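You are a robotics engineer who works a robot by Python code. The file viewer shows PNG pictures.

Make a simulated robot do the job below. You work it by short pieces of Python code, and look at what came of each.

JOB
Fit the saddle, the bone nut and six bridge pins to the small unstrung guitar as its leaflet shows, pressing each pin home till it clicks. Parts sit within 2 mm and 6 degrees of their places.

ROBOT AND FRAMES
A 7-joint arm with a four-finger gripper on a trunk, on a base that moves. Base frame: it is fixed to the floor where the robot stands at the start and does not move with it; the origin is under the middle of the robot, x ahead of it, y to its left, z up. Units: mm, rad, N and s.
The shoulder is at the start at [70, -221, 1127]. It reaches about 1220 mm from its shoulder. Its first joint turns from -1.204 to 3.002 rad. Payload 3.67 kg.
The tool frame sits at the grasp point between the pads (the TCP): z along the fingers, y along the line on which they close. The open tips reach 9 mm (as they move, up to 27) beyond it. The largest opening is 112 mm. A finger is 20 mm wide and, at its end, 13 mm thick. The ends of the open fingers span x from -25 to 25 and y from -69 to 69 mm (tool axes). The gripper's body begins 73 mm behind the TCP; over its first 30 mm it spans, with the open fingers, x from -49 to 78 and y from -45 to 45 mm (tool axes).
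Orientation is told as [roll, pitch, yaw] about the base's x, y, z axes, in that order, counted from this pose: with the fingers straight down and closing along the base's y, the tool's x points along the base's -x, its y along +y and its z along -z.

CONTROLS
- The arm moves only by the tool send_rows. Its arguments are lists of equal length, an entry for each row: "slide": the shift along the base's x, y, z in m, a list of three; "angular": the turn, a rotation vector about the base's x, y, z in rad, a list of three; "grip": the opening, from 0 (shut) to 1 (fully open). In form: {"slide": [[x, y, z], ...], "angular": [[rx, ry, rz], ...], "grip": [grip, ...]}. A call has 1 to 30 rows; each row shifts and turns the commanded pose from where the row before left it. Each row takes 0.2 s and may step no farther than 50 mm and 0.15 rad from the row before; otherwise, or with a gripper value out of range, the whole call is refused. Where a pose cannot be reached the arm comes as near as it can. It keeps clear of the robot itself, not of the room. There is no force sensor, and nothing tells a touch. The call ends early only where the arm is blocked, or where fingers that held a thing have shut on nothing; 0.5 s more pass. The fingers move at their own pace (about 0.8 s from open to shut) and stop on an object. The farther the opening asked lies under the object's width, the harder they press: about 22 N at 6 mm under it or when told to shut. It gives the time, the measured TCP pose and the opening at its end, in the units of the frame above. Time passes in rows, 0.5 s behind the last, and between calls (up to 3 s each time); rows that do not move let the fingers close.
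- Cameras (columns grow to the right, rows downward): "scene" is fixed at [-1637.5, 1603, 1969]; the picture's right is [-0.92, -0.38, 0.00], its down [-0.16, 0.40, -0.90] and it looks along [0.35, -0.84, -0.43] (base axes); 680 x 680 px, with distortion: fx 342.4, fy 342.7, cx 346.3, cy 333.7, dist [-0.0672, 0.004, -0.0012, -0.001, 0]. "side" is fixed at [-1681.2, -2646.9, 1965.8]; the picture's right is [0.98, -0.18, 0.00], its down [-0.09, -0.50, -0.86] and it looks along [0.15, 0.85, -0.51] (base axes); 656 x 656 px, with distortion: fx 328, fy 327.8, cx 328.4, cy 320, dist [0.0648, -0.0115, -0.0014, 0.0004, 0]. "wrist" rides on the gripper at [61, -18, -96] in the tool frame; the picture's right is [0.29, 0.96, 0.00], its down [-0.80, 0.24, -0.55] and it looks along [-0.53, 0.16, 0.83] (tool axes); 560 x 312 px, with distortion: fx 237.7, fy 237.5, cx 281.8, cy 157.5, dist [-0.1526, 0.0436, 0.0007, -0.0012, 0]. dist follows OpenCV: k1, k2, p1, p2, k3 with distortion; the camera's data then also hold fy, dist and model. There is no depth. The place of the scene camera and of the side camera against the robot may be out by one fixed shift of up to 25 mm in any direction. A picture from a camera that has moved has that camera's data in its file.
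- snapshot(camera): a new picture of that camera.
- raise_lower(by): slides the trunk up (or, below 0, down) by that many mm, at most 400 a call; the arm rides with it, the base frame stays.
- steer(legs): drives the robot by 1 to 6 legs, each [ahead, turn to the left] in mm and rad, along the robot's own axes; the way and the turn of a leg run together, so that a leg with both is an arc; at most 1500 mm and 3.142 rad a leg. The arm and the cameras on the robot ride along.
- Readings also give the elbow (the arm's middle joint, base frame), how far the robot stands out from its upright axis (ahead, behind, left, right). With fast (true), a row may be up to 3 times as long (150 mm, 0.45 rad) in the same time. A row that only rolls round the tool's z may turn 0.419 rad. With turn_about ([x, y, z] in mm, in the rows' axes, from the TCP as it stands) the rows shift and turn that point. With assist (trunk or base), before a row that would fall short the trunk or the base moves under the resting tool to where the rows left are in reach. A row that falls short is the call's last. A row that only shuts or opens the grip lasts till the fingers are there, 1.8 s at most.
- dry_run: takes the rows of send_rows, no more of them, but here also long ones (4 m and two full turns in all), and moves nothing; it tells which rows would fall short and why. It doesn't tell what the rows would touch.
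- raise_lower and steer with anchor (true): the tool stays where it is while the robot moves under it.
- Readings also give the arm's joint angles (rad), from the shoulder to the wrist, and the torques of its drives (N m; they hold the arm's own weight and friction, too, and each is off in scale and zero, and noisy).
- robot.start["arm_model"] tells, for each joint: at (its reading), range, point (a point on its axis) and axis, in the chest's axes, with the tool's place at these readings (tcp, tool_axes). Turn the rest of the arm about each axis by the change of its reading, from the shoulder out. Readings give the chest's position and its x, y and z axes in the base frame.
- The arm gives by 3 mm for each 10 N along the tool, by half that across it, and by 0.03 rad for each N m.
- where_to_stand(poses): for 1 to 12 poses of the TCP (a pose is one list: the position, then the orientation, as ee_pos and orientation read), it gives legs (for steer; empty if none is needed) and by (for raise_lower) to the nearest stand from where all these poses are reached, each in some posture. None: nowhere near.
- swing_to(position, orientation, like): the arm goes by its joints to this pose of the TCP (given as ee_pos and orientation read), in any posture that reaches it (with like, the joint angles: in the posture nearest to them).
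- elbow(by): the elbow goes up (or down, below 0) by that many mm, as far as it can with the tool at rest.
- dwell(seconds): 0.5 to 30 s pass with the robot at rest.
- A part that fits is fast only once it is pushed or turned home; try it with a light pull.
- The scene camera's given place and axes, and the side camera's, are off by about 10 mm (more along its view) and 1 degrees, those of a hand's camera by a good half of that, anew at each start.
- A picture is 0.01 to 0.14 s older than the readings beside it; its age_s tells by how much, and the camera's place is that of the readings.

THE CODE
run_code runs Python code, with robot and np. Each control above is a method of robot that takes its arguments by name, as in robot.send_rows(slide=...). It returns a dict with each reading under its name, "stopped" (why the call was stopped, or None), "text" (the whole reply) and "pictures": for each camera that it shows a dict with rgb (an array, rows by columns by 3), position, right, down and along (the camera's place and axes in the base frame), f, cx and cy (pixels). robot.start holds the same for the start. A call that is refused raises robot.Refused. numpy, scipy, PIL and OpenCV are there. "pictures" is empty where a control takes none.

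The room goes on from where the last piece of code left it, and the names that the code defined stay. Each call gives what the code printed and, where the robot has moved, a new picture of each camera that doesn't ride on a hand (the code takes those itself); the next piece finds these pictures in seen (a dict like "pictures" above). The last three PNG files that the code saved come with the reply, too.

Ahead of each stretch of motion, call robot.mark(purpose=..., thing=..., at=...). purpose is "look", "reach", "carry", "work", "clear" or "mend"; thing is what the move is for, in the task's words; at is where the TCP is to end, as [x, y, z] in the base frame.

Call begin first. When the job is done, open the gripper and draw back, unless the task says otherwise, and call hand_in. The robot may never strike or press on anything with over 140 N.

Request:
begin()

```text
The code runs in /workdir/runs/start0.
time_s: 0.0
ee_pos: [476.5, 250.5, 1068.5]
orientation: [-0.001, 0.001, 0.0]
finger_gap: 112.2
joint angles: [2.061, 0.066, 1.475, 1.894, 2.023, 1.37, -1.384]
joint torques: [39.62, 11.38, 23.46, -5.39, 0.94, 0.2, -0.19]
elbow: [532.2, -218.8, 1371.0]
trunk travel left (down, up): [-575.0, 265.0]
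robot x, y, heading: [-0.8, 0.6, -0.004]
stands out: [618.0, 280.0, 330.0, 302.0]
chest position: [0.8, -0.4, 1127.3]
chest axes: [[1.0, 0.0, -0.0002], [0.0, 1.0, 0.0001], [0.0002, -0.0001, 1.0]]
at 0 s; pictures: scene, side
```

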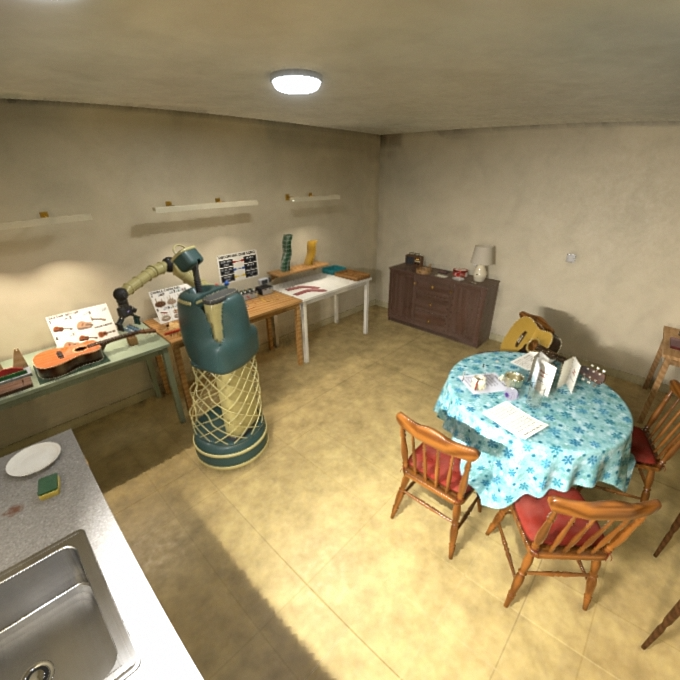

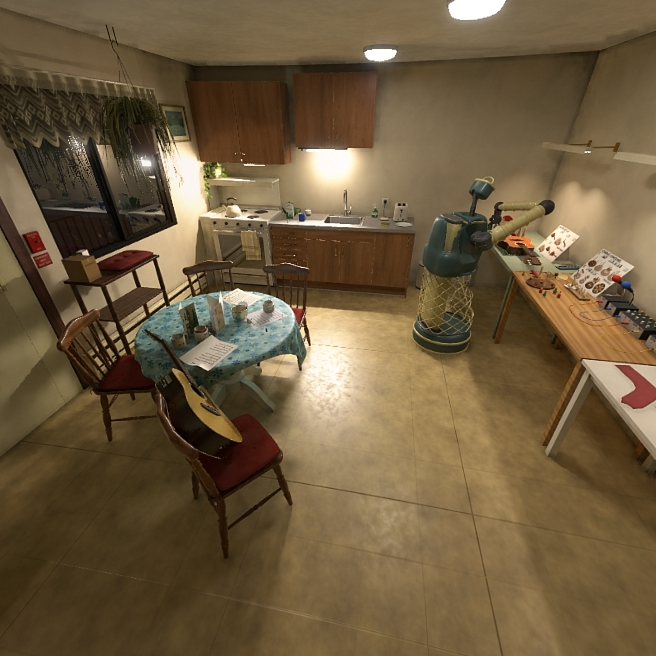

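```python
import numpy as np, cv2
from PIL import Image
print({k:v for k,v in robot.start.items() if k not in('pictures',)})
def save(a,name,s=1,box=None):
    im=Image.fromarray(a)
    if box: im=im.crop(box)
    if s!=1: im=im.resize((int(im.width*s),int(im.height*s)),Image.LANCZOS)
    im.save(name)
r=robot.snapshot(camera='wrist')
print(r['text']); 
w=r['pictures']['wrist']; print({k:v for k,v in w.items() if k!='rgb'})
save(w['rgb'],'w0.png',2)
sc=robot.start['pictures']['scene']; sd=robot.start['pictures']['side']
save(sc['rgb'],'sc.png',5,(0,260,220,420))
save(sd['rgb'],'sd.png',6,(470,180,656,340))
```

```text
{'stopped': None, 'text': 'time_s: 0.0\nee_pos: [476.5, 250.5, 1068.5]\norientation: [-0.001, 0.001, 0.0]\nfinger_gap: 112.2\njoint angles: [2.061, 0.066, 1.475, 1.894, 2.023, 1.37, -1.384]\njoint torques: [39.62, 11.38, 23.46, -5.39, 0.94, 0.2, -0.19]\nelbow: [532.2, -218.8, 1371.0]\ntrunk travel left (down, up): [-575.0, 265.0]\nrobot x, y, heading: [-0.8, 0.6, -0.004]\nstands out: [618.0, 280.0, 330.0, 302.0]\nchest position: [0.8, -0.4, 1127.3]\nchest axes: [[1.0, 0.0, -0.0002], [0.0, 1.0, 0.0001], [0.0002, -0.0001, 1.0]]', 'time_s': 0.0, 'ee_pos': [476.5, 250.5, 1068.5], 'orientation': [-0.001, 0.001, 0.0], 'finger_gap': 112.2, 'joint angles': [2.061, 0.066, 1.475, 1.894, 2.023, 1.37, -1.384], 'joint torques': [39.62, 11.38, 23.46, -5.39, 0.94, 0.2, -0.19], 'elbow': [532.2, -218.8, 1371.0], 'trunk travel left (down, up)': [-575.0, 265.0], 'robot x, y, heading': [-0.8, 0.6, -0.004], 'stands out': [618.0, 280.0, 330.0, 302.0], 'chest position': [0.8, -0.4, 1127.3], 'chest axes': [[1.0, 0.0, -0.0002], [0.0, 1.0, 0.0001], [0.0002, -0.0001, 1.0]], 'arm_model': {'at': [2.06158, 0.06667, 1.47515, 1.89455, 2.02353, 1.36956, -1.38335], 'range': [[-1.15192, 2.96706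], [-0.40143, 2.56563], [-2.56563, 2.56563], [0.03491, 2.51327], [-2.86234, 2.86234], [-2.00713, 2.00713], [-3.00197, 3.00197]], 'point': [[69.8, -136.0, 0.1], [69.8, -221.4, 0.1], [207.1, -231.7, 73.5], [531.1, -219.6, 242.8], [534.9, -62.5, 227.8], [475.5, 251.8, 162.6], [475.6, 251.8, 107.6]], 'axis': [[0.0, -1.0, 0.0001], [0.4715, -0.0001, -0.8818], [0.8799, -0.0665, 0.4705], [-0.4638, 0.0953, 0.8808], [-0.1818, 0.9628, -0.1999], [-0.9826, -0.1857, -0.0006], [0.0006, 0.0001, -1.0]], 'slides': [False, False, False, False, False, False, False], 'tcp': [475.7, 251.8, -58.9], 'tool_axes': [[-1.0, 0.0007, -0.0006], [0.0007, 1.0, 0.0001], [0.0006, 0.0001, -1.0]]}}
taken
{'position': array([ 414.8,  233.9, 1164. ]), 'right': array([-0.2875,  0.9578, -0.001 ]), 'down': array([0.7972, 0.2399, 0.5539]), 'along': array([ 0.5307,  0.1585, -0.8326]), 'f': 237.7, 'cx': 281.8, 'cy': 157.5, 'fy': 237.5, 'dist': array([-0.1526,  0.0436,  0.0007, -0.0012,  0.    ]), 'model': 'radial', 'age_s': 0.052}
at 0 s; pictures: w0.png, sc.png, sd.png
```

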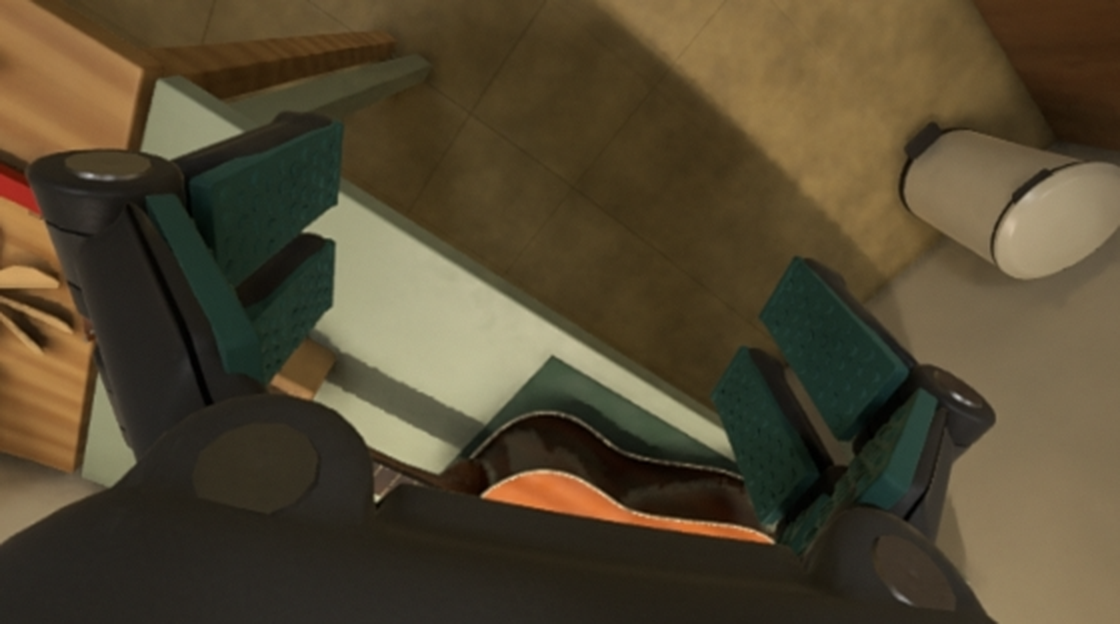

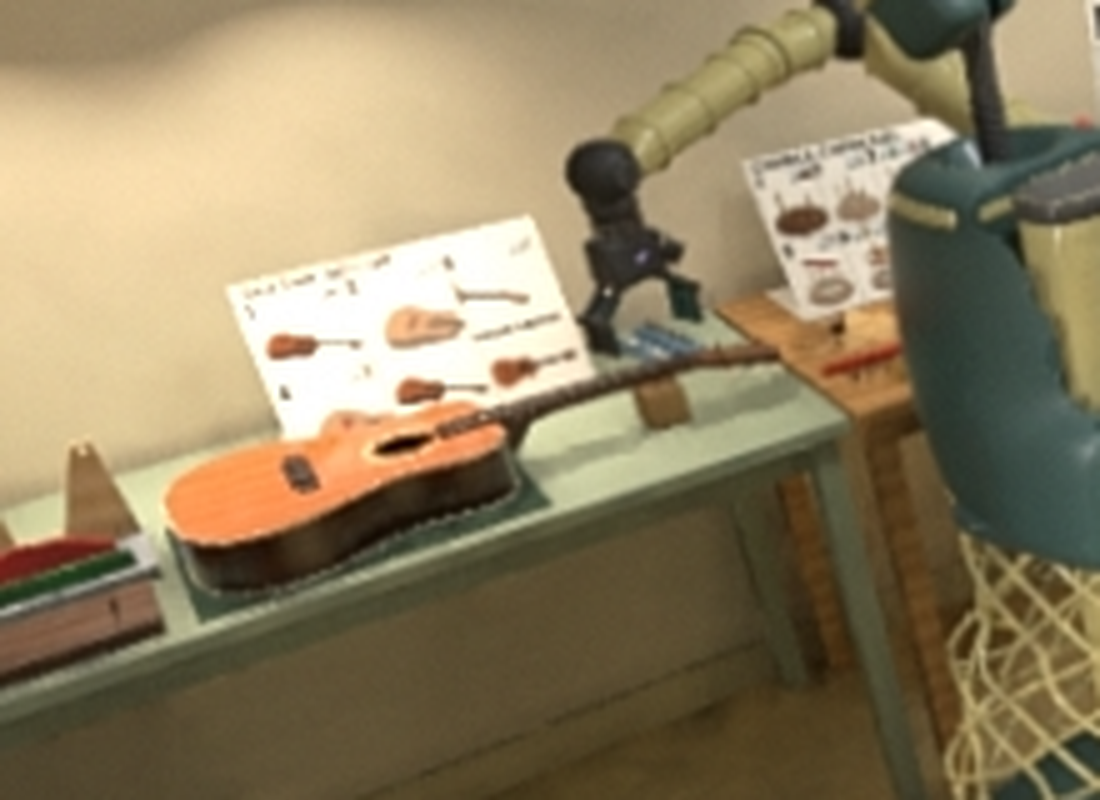

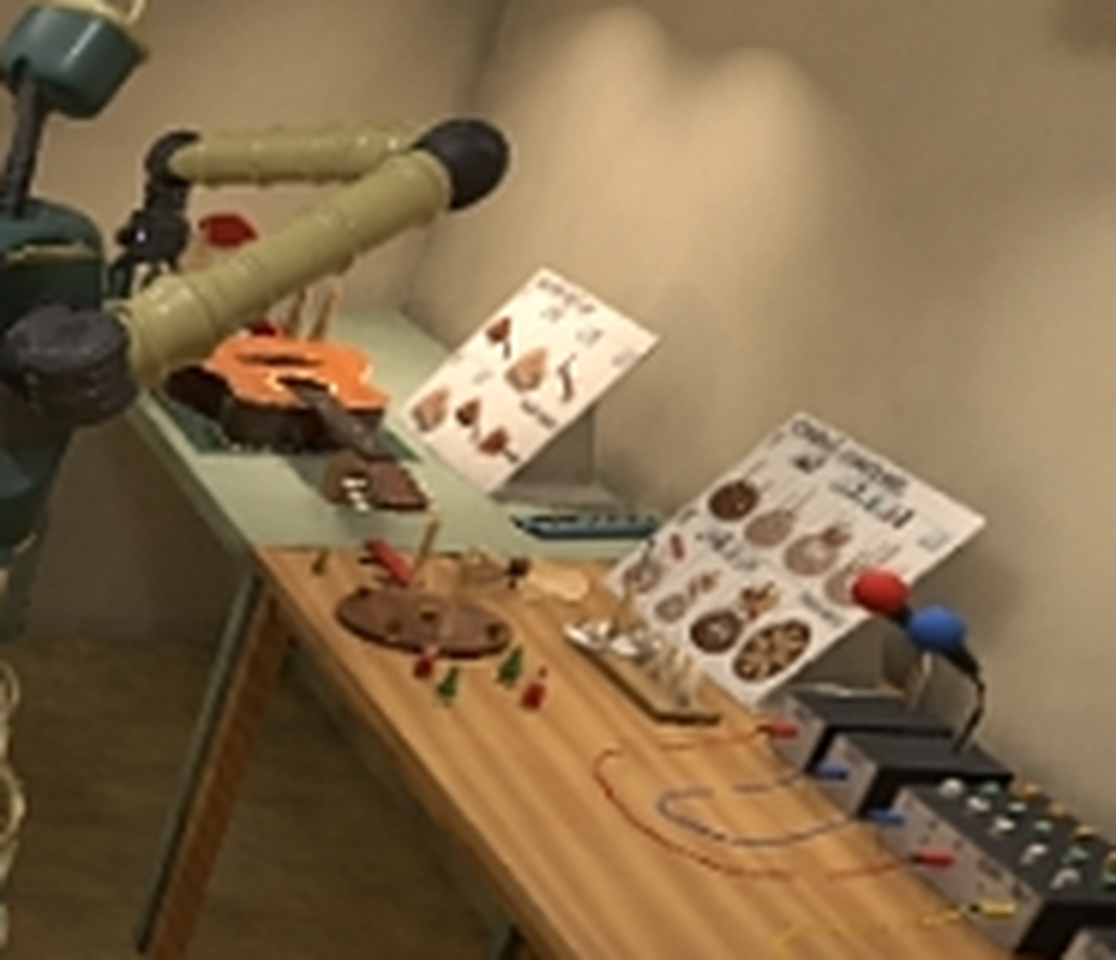

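```python
from scipy.spatial.transform import Rotation as Rot
def K(c): return np.array([[c['f'],0,c['cx']],[0,c.get('fy',c['f']),c['cy']],[0,0,1.]])
def Rc(c): return np.array([c['right'],c['down'],c['along']],float).T
def ray(c,uv):
    p=cv2.undistortPointsIter(np.array([[uv]],float),K(c),np.array(c['dist'],float),None,None,(3,100,1e-9))[0,0]
    d=Rc(c)@np.array([p[0],p[1],1.]); return np.array(c['position'],float),d/np.linalg.norm(d)
def proj(c,P):
    P=np.atleast_2d(np.array(P,float)); q=(P-np.array(c['position']))@Rc(c)
    return cv2.projectPoints(q,np.zeros(3),np.zeros(3),K(c),np.array(c['dist'],float))[0][:,0]
def onz(c,uv,z):
    o,d=ray(c,uv); return o+d*(z-o[2])/d[2]
def tri(*obs):
    A=np.zeros((3,3));b=np.zeros(3);rs=[]
    for c,uv in obs:
        o,d=ray(c,uv);M=np.eye(3)-np.outer(d,d);A+=M;b+=M@o;rs.append((o,M))
    P=np.linalg.solve(A,b);return P,[round(float(np.linalg.norm(M@(P-o))),2) for o,M in rs]
np.set_printoptions(precision=2,suppress=True,linewidth=150)
S=lambda x,y:(x/5-.5+0,y/5+260-.5)
D=lambda x,y:(x/6+470-.5,y/6+180-.5)
for n,a,b in [('leaf TL',S(228,288),D(545,267)),('leaf TR',S(530,215),D(660,337)),('head end',S(778,354),D(400,508)),('hole',S(402,443),D(278,360)),('tray',S(660,343),D(590,523)),('table corner',S(848,420),D(255,548)),('leaf BR',S(600,378),D(490,492))]:
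    print(n,*tri((sc,a),(sd,b)))
print(tri((sc,S(848,420)),(w,(80,38))))
print(tri((sc,S(552,505)),(w,(276.5,178))))
for uv in [(80,38),(170,95),(276,165),(360,215)]: print(onz(w,uv,750))
```

```text
leaf TL [1305.27  386.   1039.81] [0.64, 0.64]
leaf TR [1159.49   -8.8  1038.86] [0.34, 0.34]
head end [741.39 -91.08 827.04] [0.06, 0.06]
hole [884.92 424.95 890.71] [7.61, 7.61]
tray [1065.93 -107.09  782.76] [0.97, 0.97]
table corner [553.82 -48.34 762.06] [2.02, 2.02]
leaf BR [1018.81   39.41  786.92] [3.41, 3.41]
(array([533.9 , -48.43, 780.9 ]), [15.47, 15.47])
(array([737.52, 321.8 , 758.58]), [9.31, 9.31])
[541.09 -91.39 750.  ]
[605.05  74.96 750.  ]
[700.71 306.38 750.  ]
[790.84 556.49 750.  ]
at 0 s; pictures: none, as the robot has not moved
```

```python
print(onz(sc,S(300,472),890), onz(sd,D(270,345),890))
poses=[[1150,-150,780,0,0,-0.3],[1000,-100,780,0,0,-0.3],[950,620,890,0,0,-0.27],[950,620,1000,0,0,-0.27],[780,50,860,0,0,-0.27],[1100,-120,950,0,0,-0.3]]
r=robot.where_to_stand(poses=poses);print(r['text'])
save(sc['rgb'],'sc.png',3,(0,200,340,560))
save(sd['rgb'],'sd.png',4,(380,150,620,380))
```

```text
[916.42 546.06 890.  ] [951.06 530.58 890.  ]
legs: [[0.0, 0.785], [424.3, 0.0], [0.0, -0.785]]
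by: 0.0
at 0 s; pictures: scene, side, sc.png, sd.png
```

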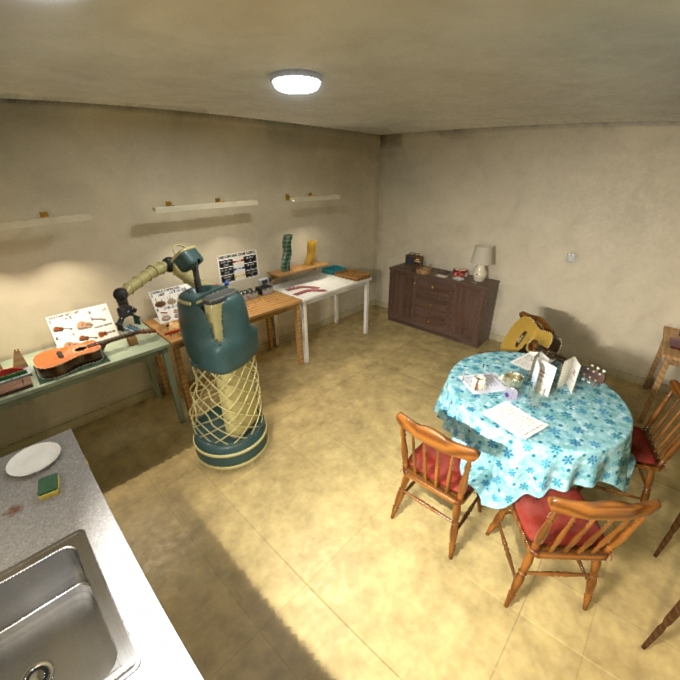

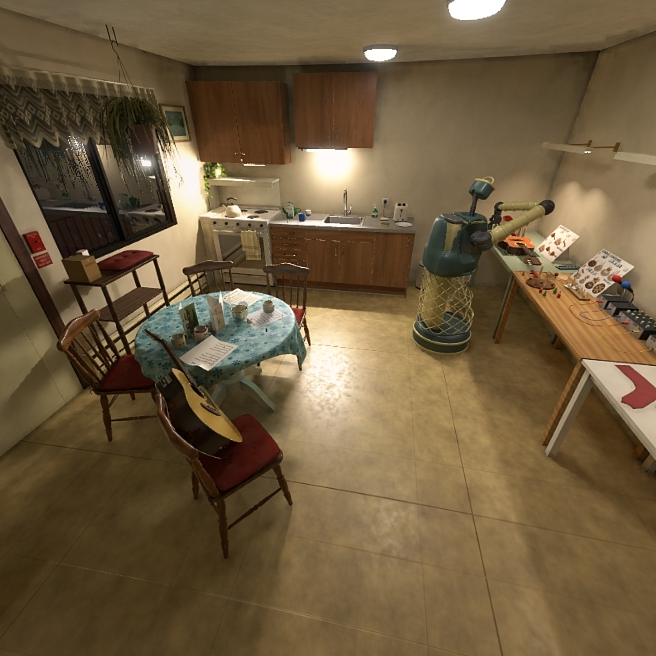

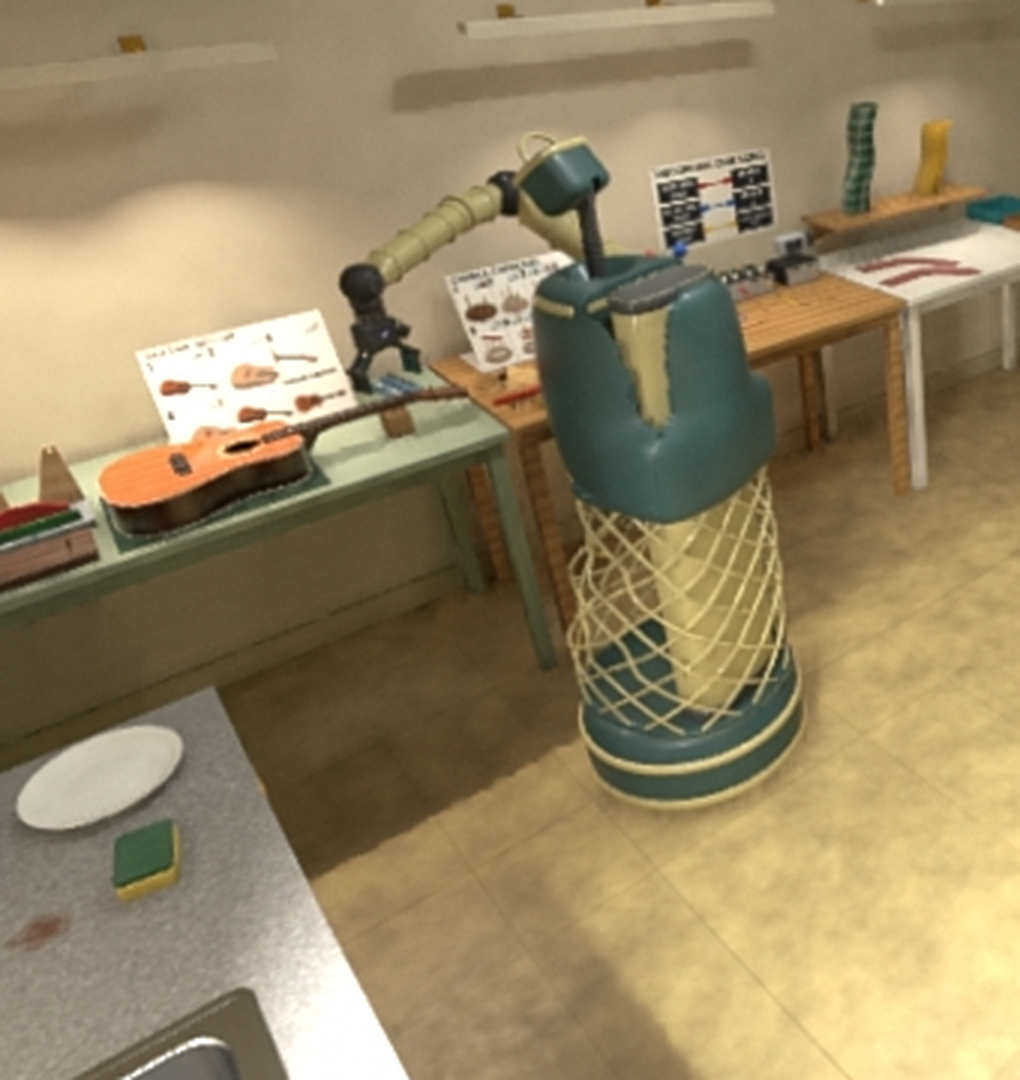

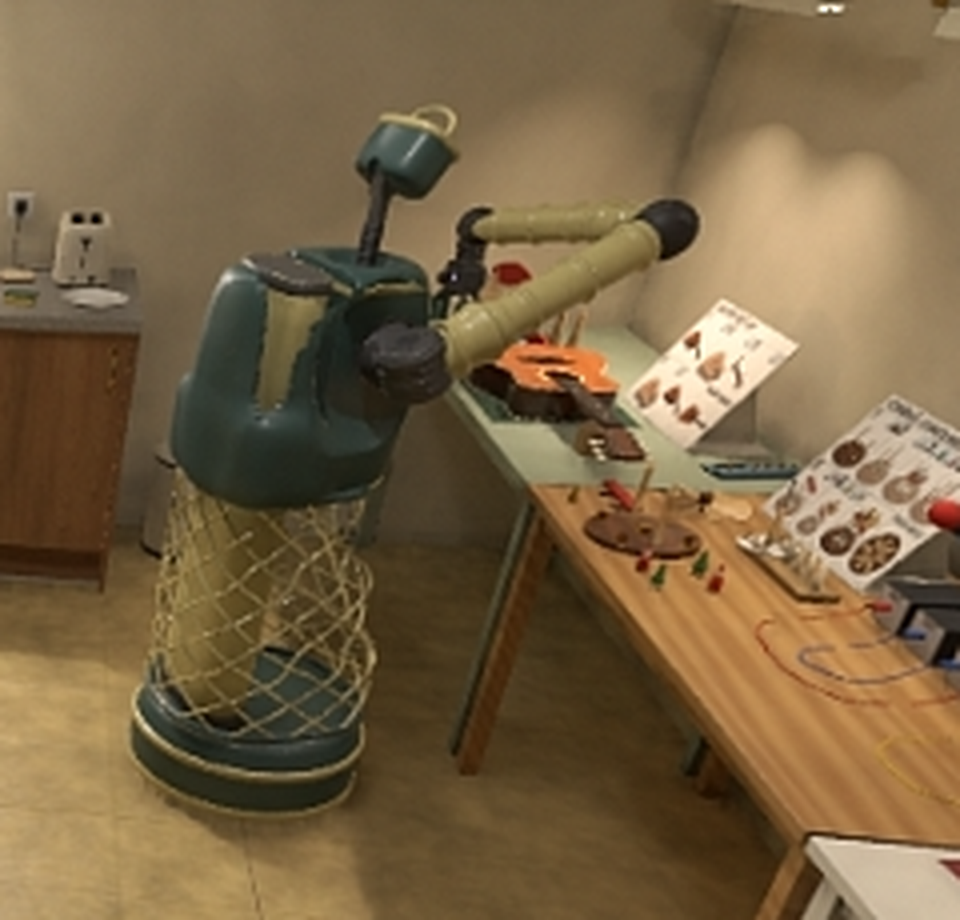

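```python
robot.mark(purpose='reach',thing='guitar and its parts',at=[746,580,1068])
r=robot.steer(legs=[[0,0.885],[426,0],[0,-0.885]]);print(r['text'])
shots={}
def snap(n,s=2,box=None):
    r=robot.snapshot(camera='wrist');c=r['pictures']['wrist'];shots[n]=c
    c['ee']=np.array(last['ee_pos']);c['ori']=np.array(last['orientation']);c['gap']=last['finger_gap']
    save(c['rgb'],n+'.png',s,box);return c
last=r
c=snap('a1')
```

```text
time_s: 7.3
ee_pos: [744.1, 587.1, 1066.7]
orientation: [0.0, 0.0, 0.007]
finger_gap: 112.2
joint angles: [2.061, 0.066, 1.475, 1.894, 2.023, 1.37, -1.384]
joint torques: [40.75, 12.82, 23.74, -7.29, 0.94, 0.16, -0.34]
elbow: [804.3, 116.5, 1368.8]
trunk travel left (down, up): [-575.0, 265.0]
robot x, y, heading: [270.9, 331.2, 0.005]
stands out: [619.0, 280.0, 331.0, 302.0]
chest position: [269.1, 332.9, 1127.9]
chest axes: [[1.0, 0.0072, -0.0002], [-0.0072, 1.0, -0.0003], [0.0002, 0.0003, 1.0]]
at 7 s; pictures: scene, side, a1.png
```

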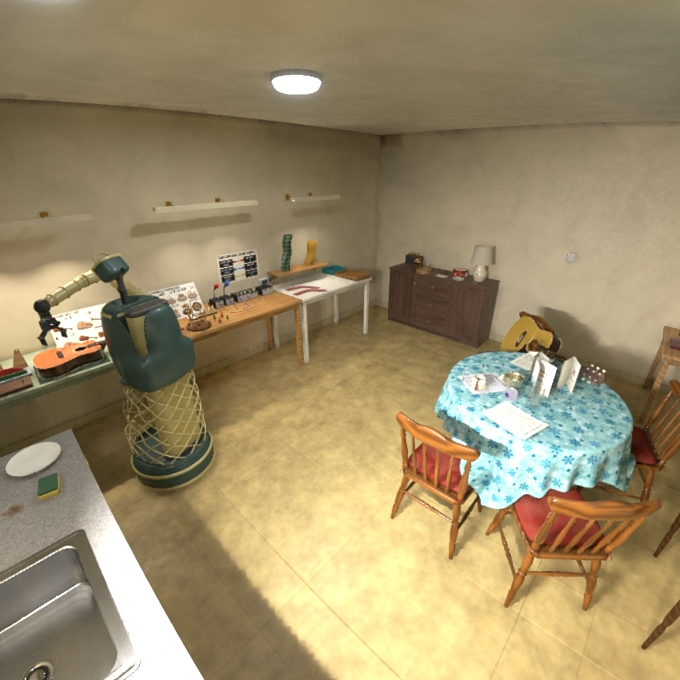

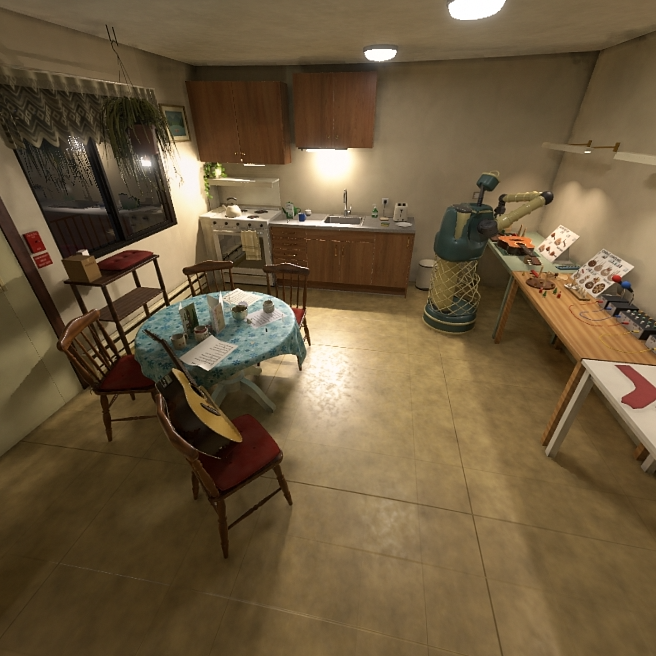

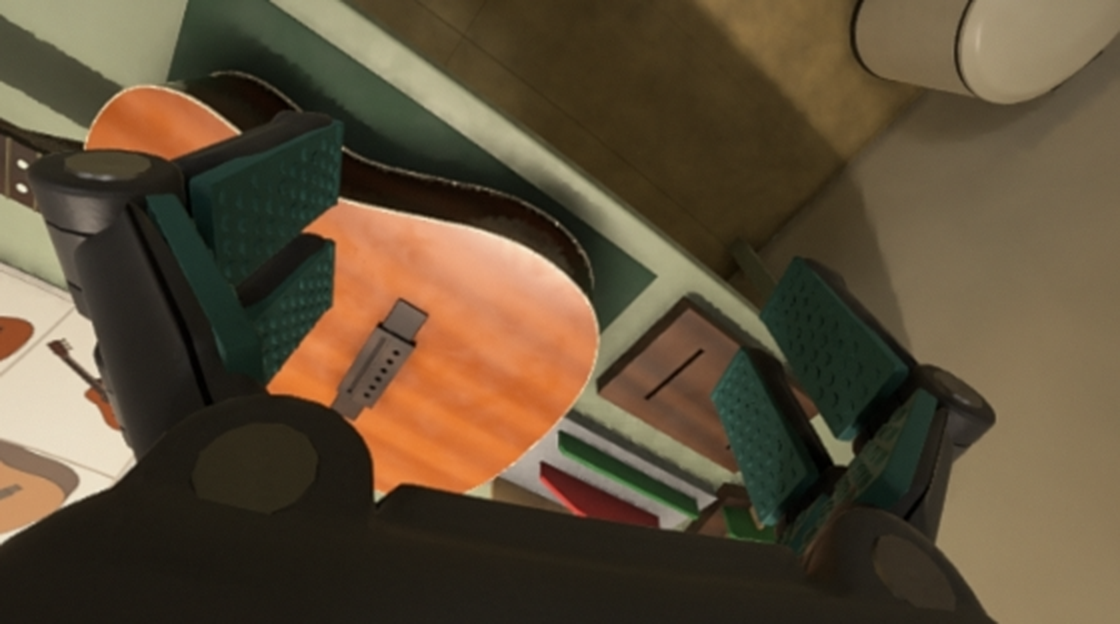

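```python
def zoom(c,box,s,name='z.png',grid=10,gamma=1.0,pts=None):
    a=c['rgb'] if isinstance(c,dict) else c
    a=(255*(a/255.)**gamma).astype(np.uint8)
    x0,y0,x1,y1=box
    im=np.array(Image.fromarray(a).crop(box).resize(((x1-x0)*s,(y1-y0)*s),Image.BICUBIC))
    if grid:
        for x in range((x0+grid-1)//grid*grid,x1,grid):
            X=int((x-x0+.5)*s);cv2.line(im,(X,0),(X,8),(0,255,255),1);cv2.putText(im,str(x),(X-12,20),0,0.38,(0,255,255),1)
        for y in range((y0+grid-1)//grid*grid,y1,grid):
            Y=int((y-y0+.5)*s);cv2.line(im,(0,Y),(8,Y),(0,255,255),1);cv2.putText(im,str(y),(10,Y+4),0,0.38,(0,255,255),1)
    if pts is not None:
        for p in pts: cv2.drawMarker(im,(int(round((p[0]-x0+.5)*s-.5)),int(round((p[1]-y0+.5)*s-.5))),(0,255,0),cv2.MARKER_CROSS,7,1)
    Image.fromarray(im).save(name)
    return lambda X,Y:(x0+(X+.5)/s-.5,y0+(Y+.5)/s-.5)
zoom(c,(150,140,230,220),12)
print(tri((c,(190,181)),(sc,S(300,472))))
for z in (860,870,880): print(onz(c,(198,176),z),onz(c,(183,197),z))
```

```text
(array([974.19, 507.29, 860.04]), [14.08, 14.08])
[950.14 508.   860.  ] [1006.9   486.02  860.  ]
[941.3  510.03 870.  ] [996.19 488.78 870.  ]
[932.46 512.07 880.  ] [985.47 491.53 880.  ]
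at 7 s; pictures: z.png
```

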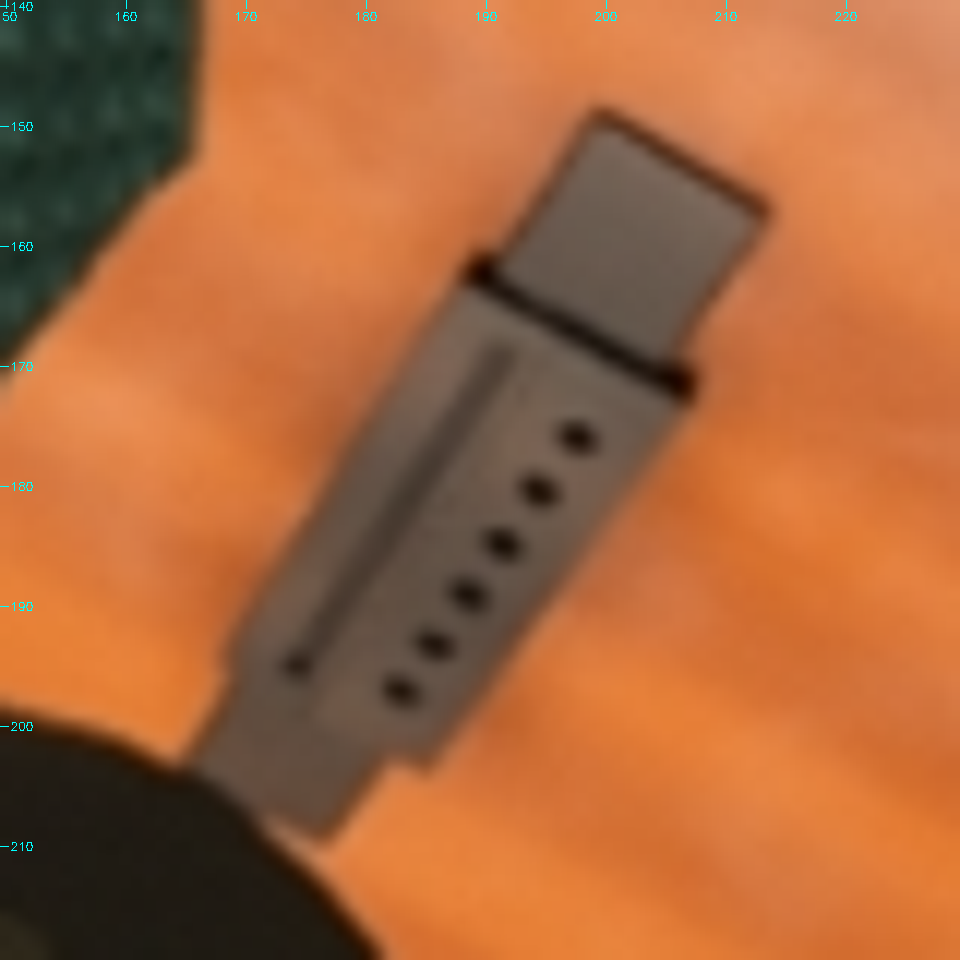

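```python
R0=np.diag([-1.,1,-1])
def RO(o): return Rot.from_euler('xyz',o)
def mkrows(wps,start=None,step=40,astep=0.12):
    p,R,g=start if start else (np.array(last['ee_pos'],float),RO(last['orientation']),G[0])
    sl=[];an=[];gr=[]
    for wp in wps:
        q,Q,h=wp[:3]; st=wp[3] if len(wp)>3 else step
        q=np.array(q,float); Q=R if Q is None else Q; h=g if h is None else h
        rv=(Q*R.inv()).as_rotvec()
        n=max(1,int(np.ceil(np.linalg.norm(q-p)/st)),int(np.ceil(np.linalg.norm(rv)/astep)))
        for i in range(n):
            sl.append(((q-p)/n/1000).tolist());an.append((rv/n).tolist());gr.append(float(h))
        p,R,g=q,Q,h
    return dict(slide=sl,angular=an,grip=gr)
G=[1.0]
def show(r): print('t',r['time_s'],'pos',r['ee_pos'],'ori',r['orientation'],'gap',r['finger_gap'],'stop',r['stopped'],'\n q',r['joint angles'],'tq',r['joint torques'],'chest',r['chest position'])
def go(*wps,**k):
    global last
    rows=mkrows(wps,**k)
    r=robot.send_rows(**rows);last=r;G[0]=rows['grip'][-1];show(r);return r
def dry(*wps,**k):
    print(robot.dry_run(**mkrows(wps,**k))['text'])
u=np.array([0.343,0.939,0]);nn=np.array([0.939,-0.343,0])
RL=Rot.from_rotvec(-u*0.49)*RO([0,0,-0.62])
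camT=np.array([61,-18,-96.])
pL=np.array([935,290,1100])-RL.as_matrix()@R0@camT
print(pL,RL.as_euler('xyz'),RL.as_matrix()@R0@np.array([-.53,.16,.83]))
dry((pL,RL,1))
```

```text
[1030.51  256.28 1045.21] [ 0.14 -0.47 -0.65] [ 0.83 -0.29 -0.47]
every row is in reach
at 7 s; pictures: scene, side
```

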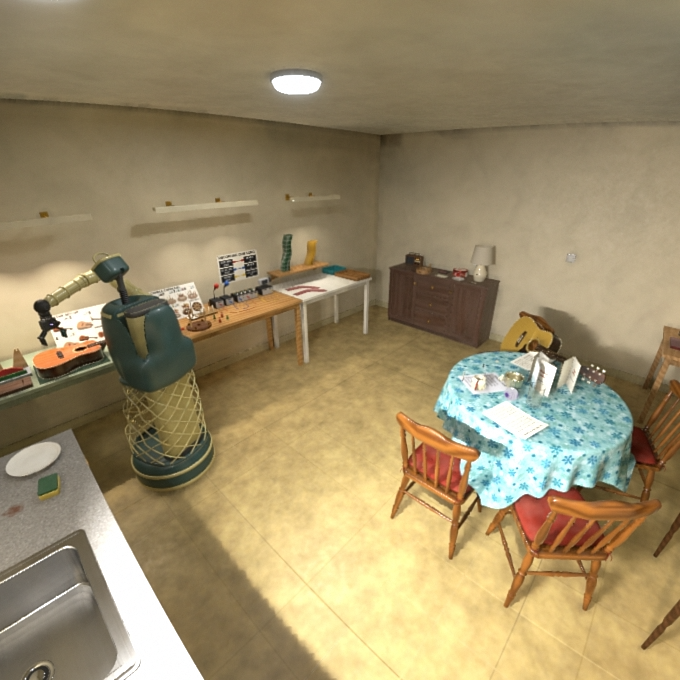

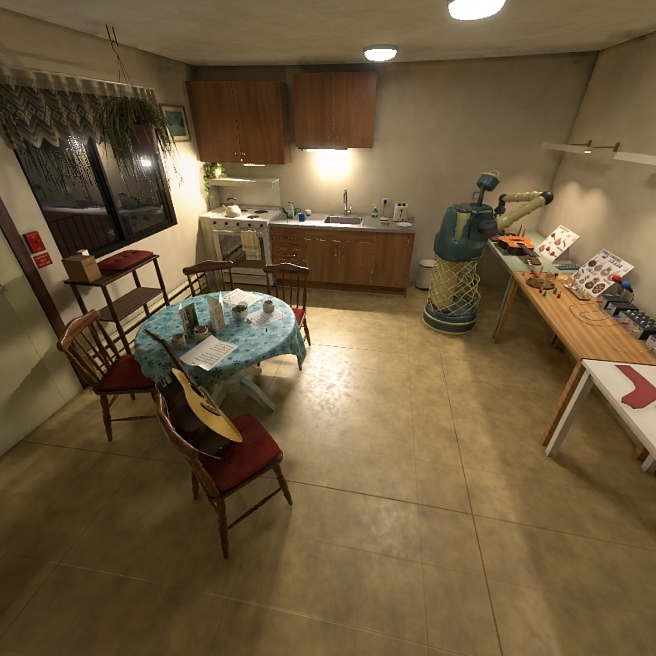

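```python
robot.mark(purpose='look',thing='leaflet',at=pL.tolist())
go(([960,490,990],RO([0,0,-0.37]),1))
c=snap('a2')
go((pL,RL,1))
c=snap('a3')
save(c['rgb'][::-1,::-1].copy(),'a3.png',3)
```

```text
t 9.2 pos [960.3, 490.9, 990.9] ori [0.005, 0.003, -0.367] gap 112.2 stop None 
 q [1.939, 0.22, 1.286, 1.656, 1.923, 1.349, -1.421] tq [51.76, 6.06, 24.67, -4.88, 0.78, 0.04, -0.27] chest [268.7, 332.6, 1127.9]
t 11.0 pos [1030.6, 255.1, 1045.3] ori [0.144, -0.47, -0.661] gap 112.2 stop None 
 q [2.169, 0.545, 1.068, 1.937, 1.491, 1.29, -1.161] tq [46.44, -3.6, 23.8, -7.57, 0.27, 0.19, -0.29] chest [270.5, 332.0, 1126.8]
at 11 s; pictures: scene, side, a2.png, a3.png
```

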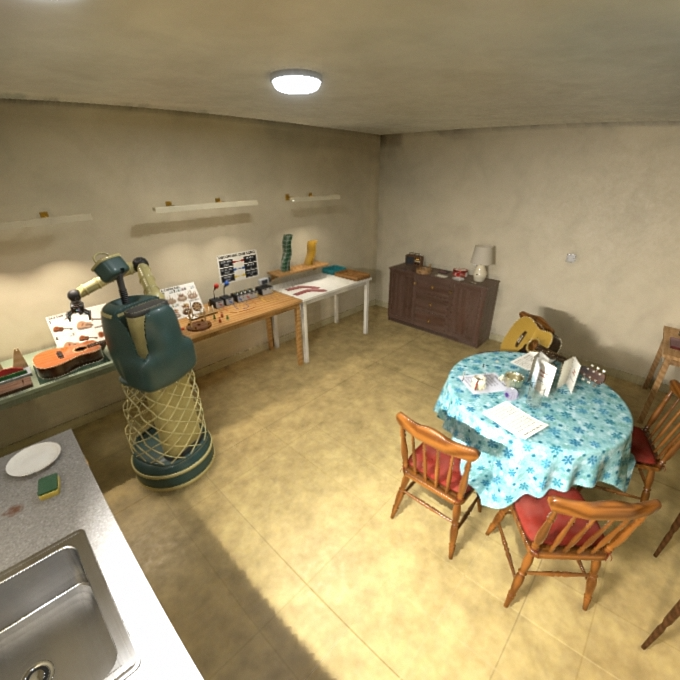

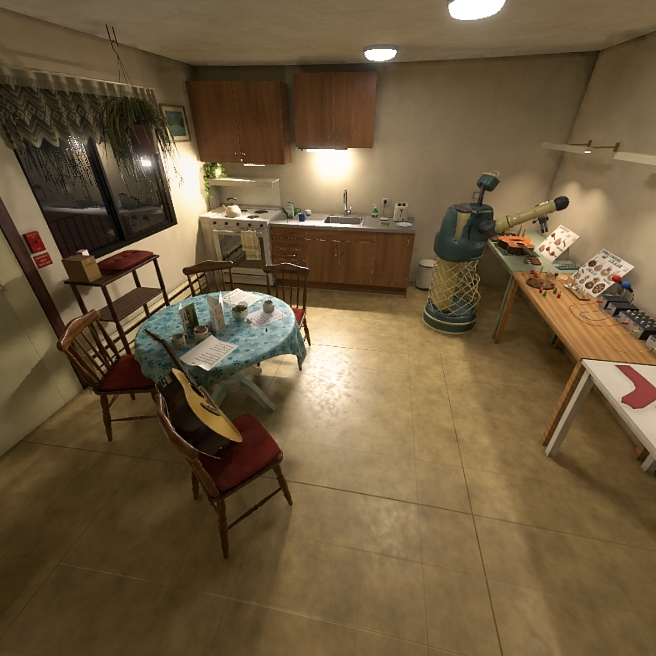

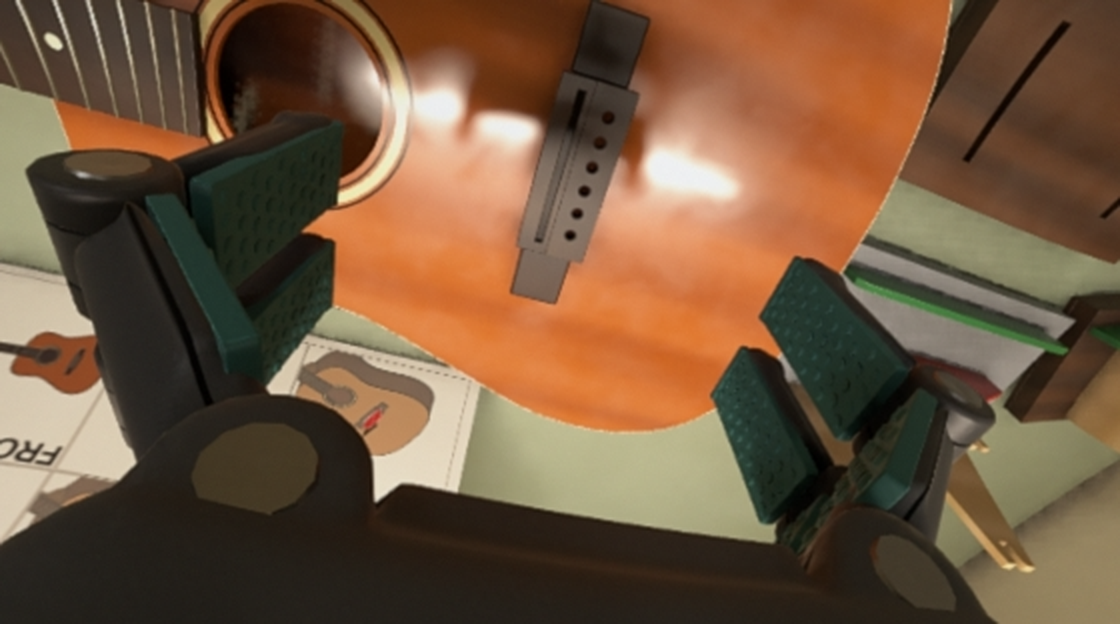

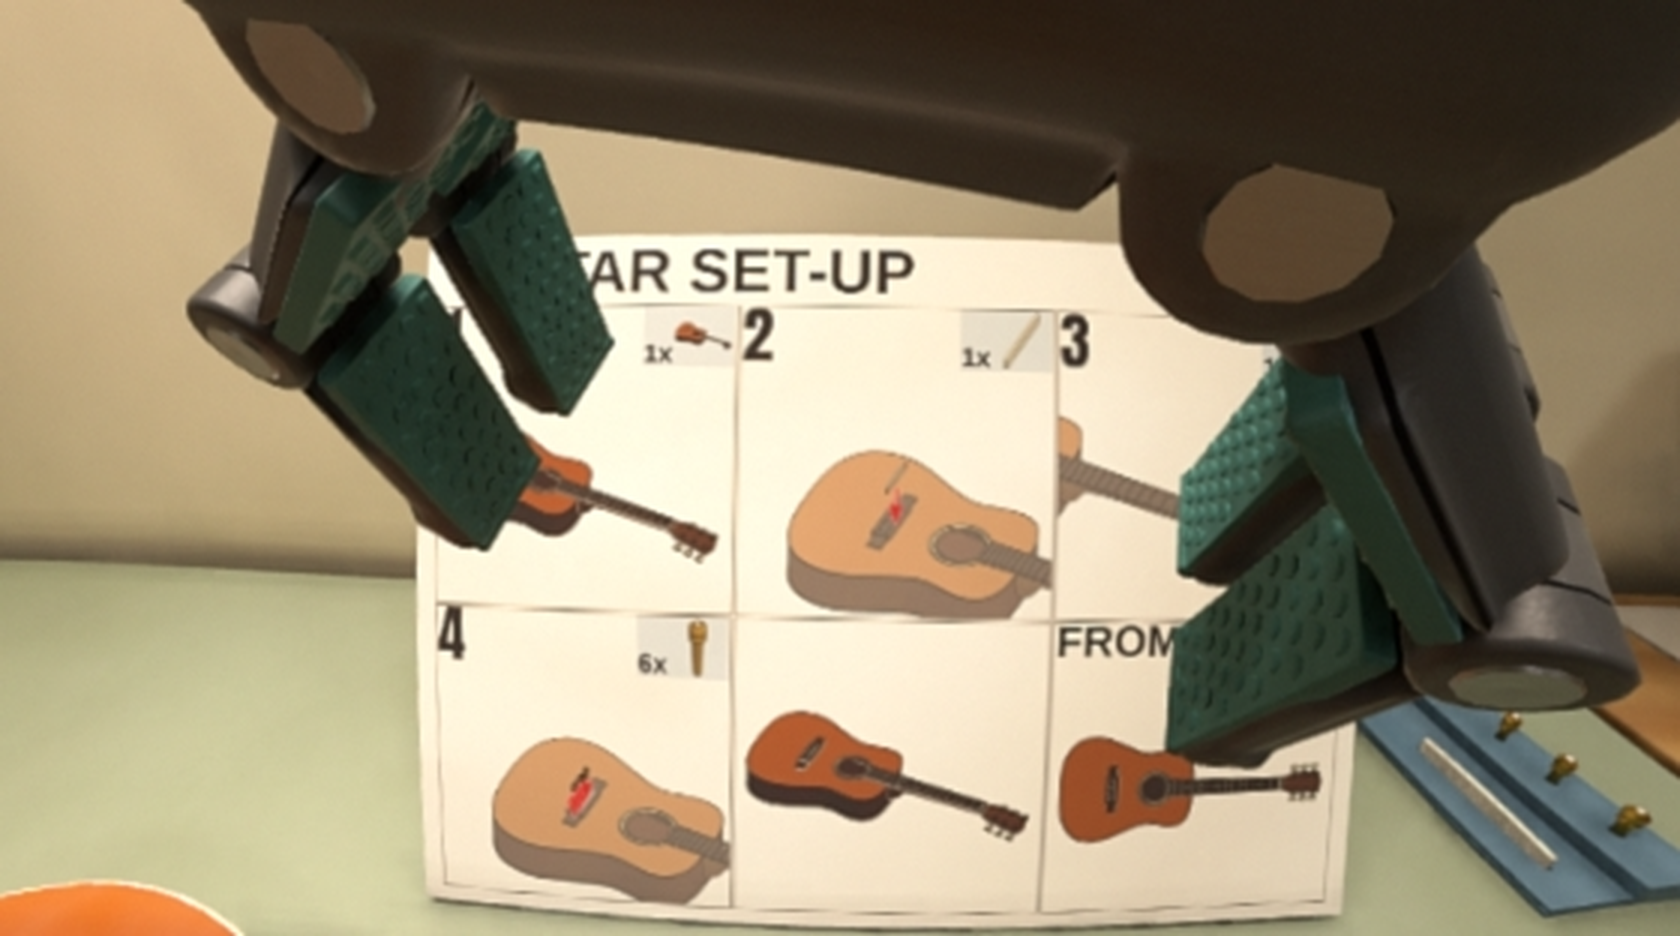

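```python
p2=pL-u*190+np.array([0,0,-25])
robot.mark(purpose='look',thing='leaflet and parts tray',at=p2.tolist())
go((p2,RL,1))
c=snap('a4')
save(c['rgb'][::-1,::-1].copy(),'a4.png',3)
zoom(shots['a2'],(250,25,330,140),9)
```

```text
t 12.5 pos [963.6, 78.3, 1021.3] ori [0.138, -0.468, -0.653] gap 112.2 stop None 
 q [2.251, 0.927, 0.958, 2.171, 1.372, 1.297, -1.297] tq [35.92, -14.89, 23.72, -4.63, 0.28, -0.02, -0.34] chest [270.4, 332.4, 1127.3]
at 13 s; pictures: scene, side, a4.png, z.png
```

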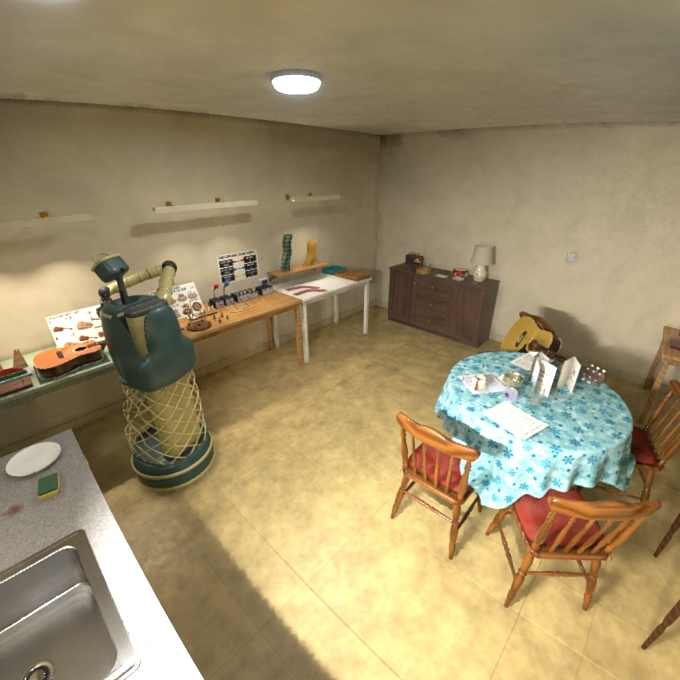

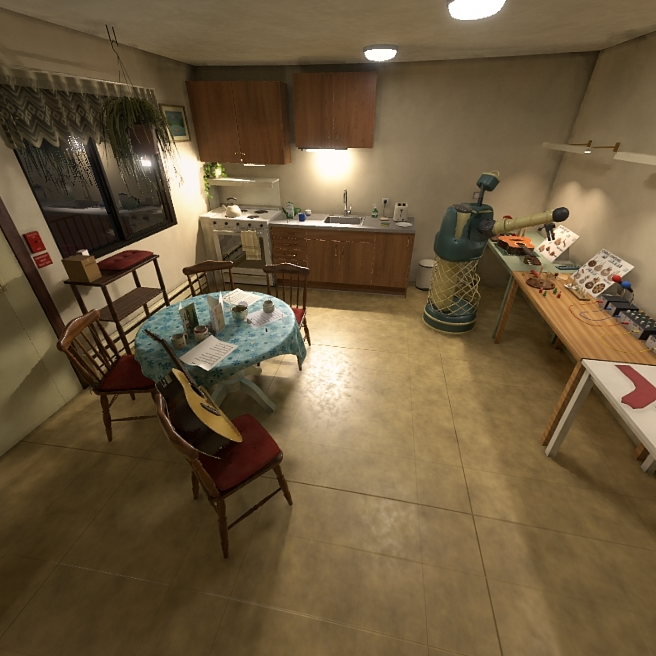

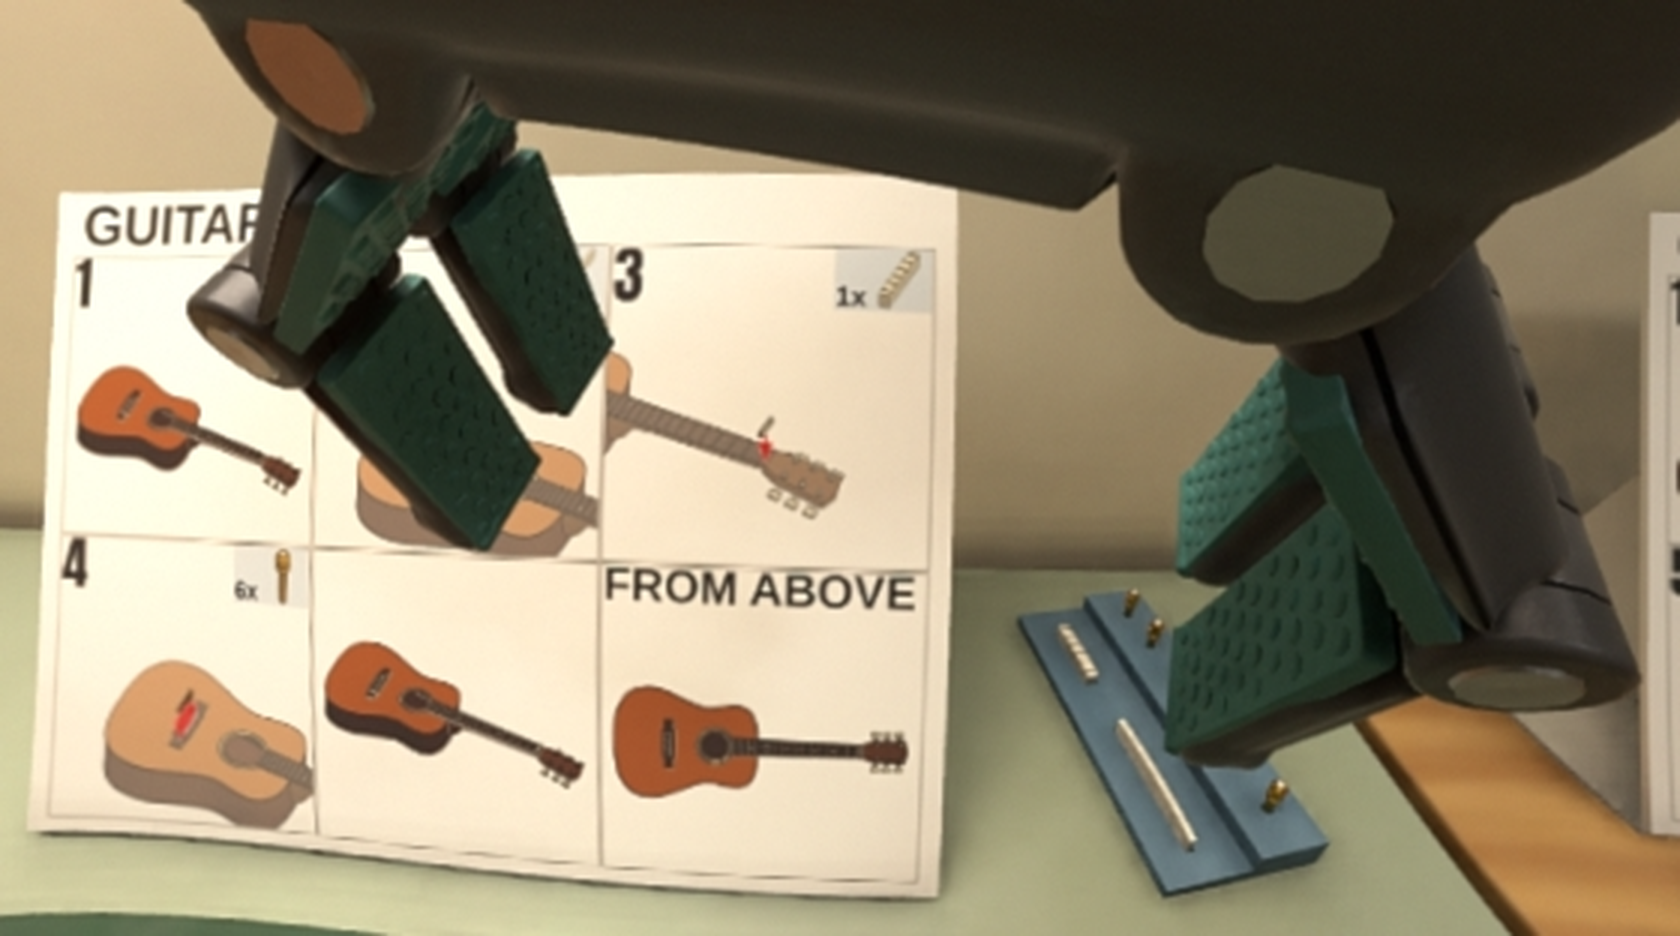

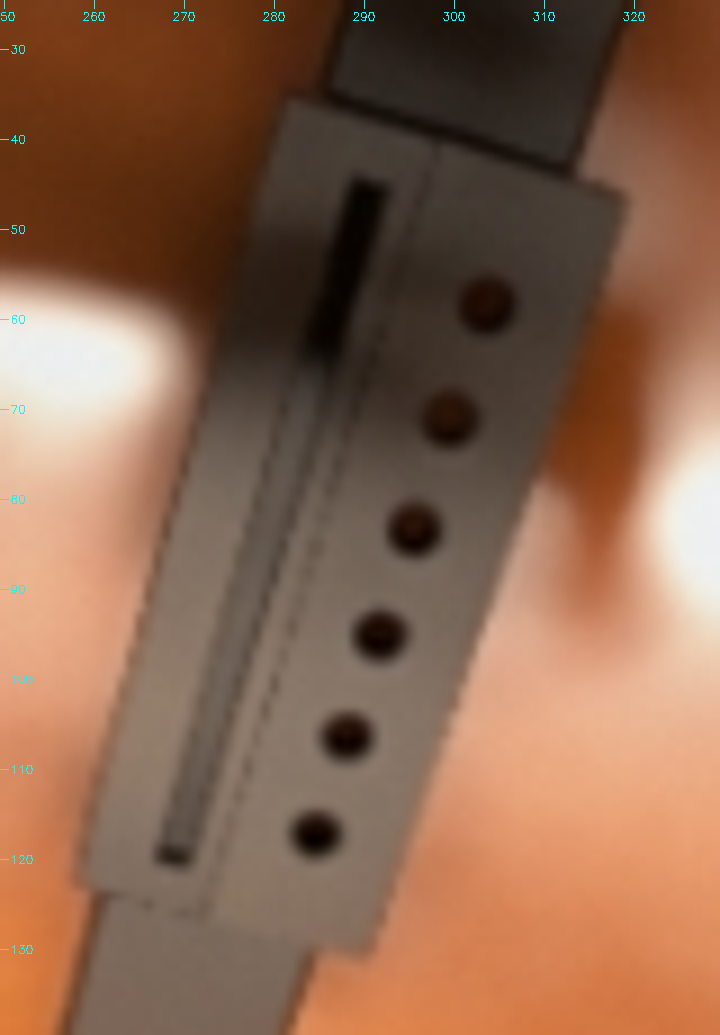

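```python
F=lambda X,Y:(559-((X+.5)/3-.5),311-((Y+.5)/3-.5))
a1,a2,a3,a4=[shots[k] for k in('a1','a2','a3','a4')]
print('sad far',*tri((a3,F(1427,741)),(a4,F(1122,721))))
print('sad near',*tri((a3,F(1554,858)),(a4,F(1192,840))))
print('pin near',*tri((a3,F(1636,817)),(a4,F(1277,790))))
print('tray corner',*tri((a3,F(1543,914)),(a4,F(1166,892))))
print('leaf BR',*tri((a3,F(1340,914)),(a4,F(938,896))))
print('leaf TR',*tri((sc,S(530,215)),(a4,F(958,182))))
print('nut',onz(a4,F(1063,626),775),onz(a4,F(1093,675),775))
print('hole0',*tri((a1,(197.6,176)),(a2,(303.7,58.5))))
print('hole5',*tri((a1,(182.9,197.1)),(a2,(284.6,117.2))))
```

```text
sad far [1051.46 -113.89  790.23] [0.33, 0.33]
sad near [982.09 -99.87 790.65] [0.06, 0.06]
pin near [ 979.21 -141.67  807.6 ] [0.38, 0.38]
tray corner [971.44 -81.74 775.26] [0.77, 0.77]
leaf BR [1004.82   13.94  779.74] [0.32, 0.32]
leaf TR [1159.42  -27.96 1038.13] [16.74, 16.74]
nut [1140.25 -140.59  775.  ] [1097.06 -132.41  775.  ]
hole0 [936.81 510.61 875.37] [0.11, 0.11]
hole5 [990.13 490.42 876.01] [0.17, 0.17]
at 13 s; pictures: none, as the robot has not moved
```

```python
robot.mark(purpose='reach',thing='saddle',at=[1017,-107,812])
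RT=RO([0,0,-0.2])
go(([985,-100,985],RT,0.7),([1017,-107,900],RT,0.6))
c=snap('b1')
zoom(a3,(85,45,185,205),7,'z1.png',gamma=0.6)
zoom(a4,(345,115,475,275),7,'z2.png',gamma=0.6)
```

```text
t 14.8 pos [1018.2, -107.1, 899.5] ori [0.001, -0.004, -0.196] gap 66.8 stop None 
 q [2.073, 1.045, 0.878, 1.716, 1.782, 1.293, -2.384] tq [38.99, -17.19, 25.38, -1.68, 0.86, 0.21, -0.31] chest [269.2, 330.5, 1127.4]
at 15 s; pictures: scene, side, b1.png, z1.png, z2.png
```

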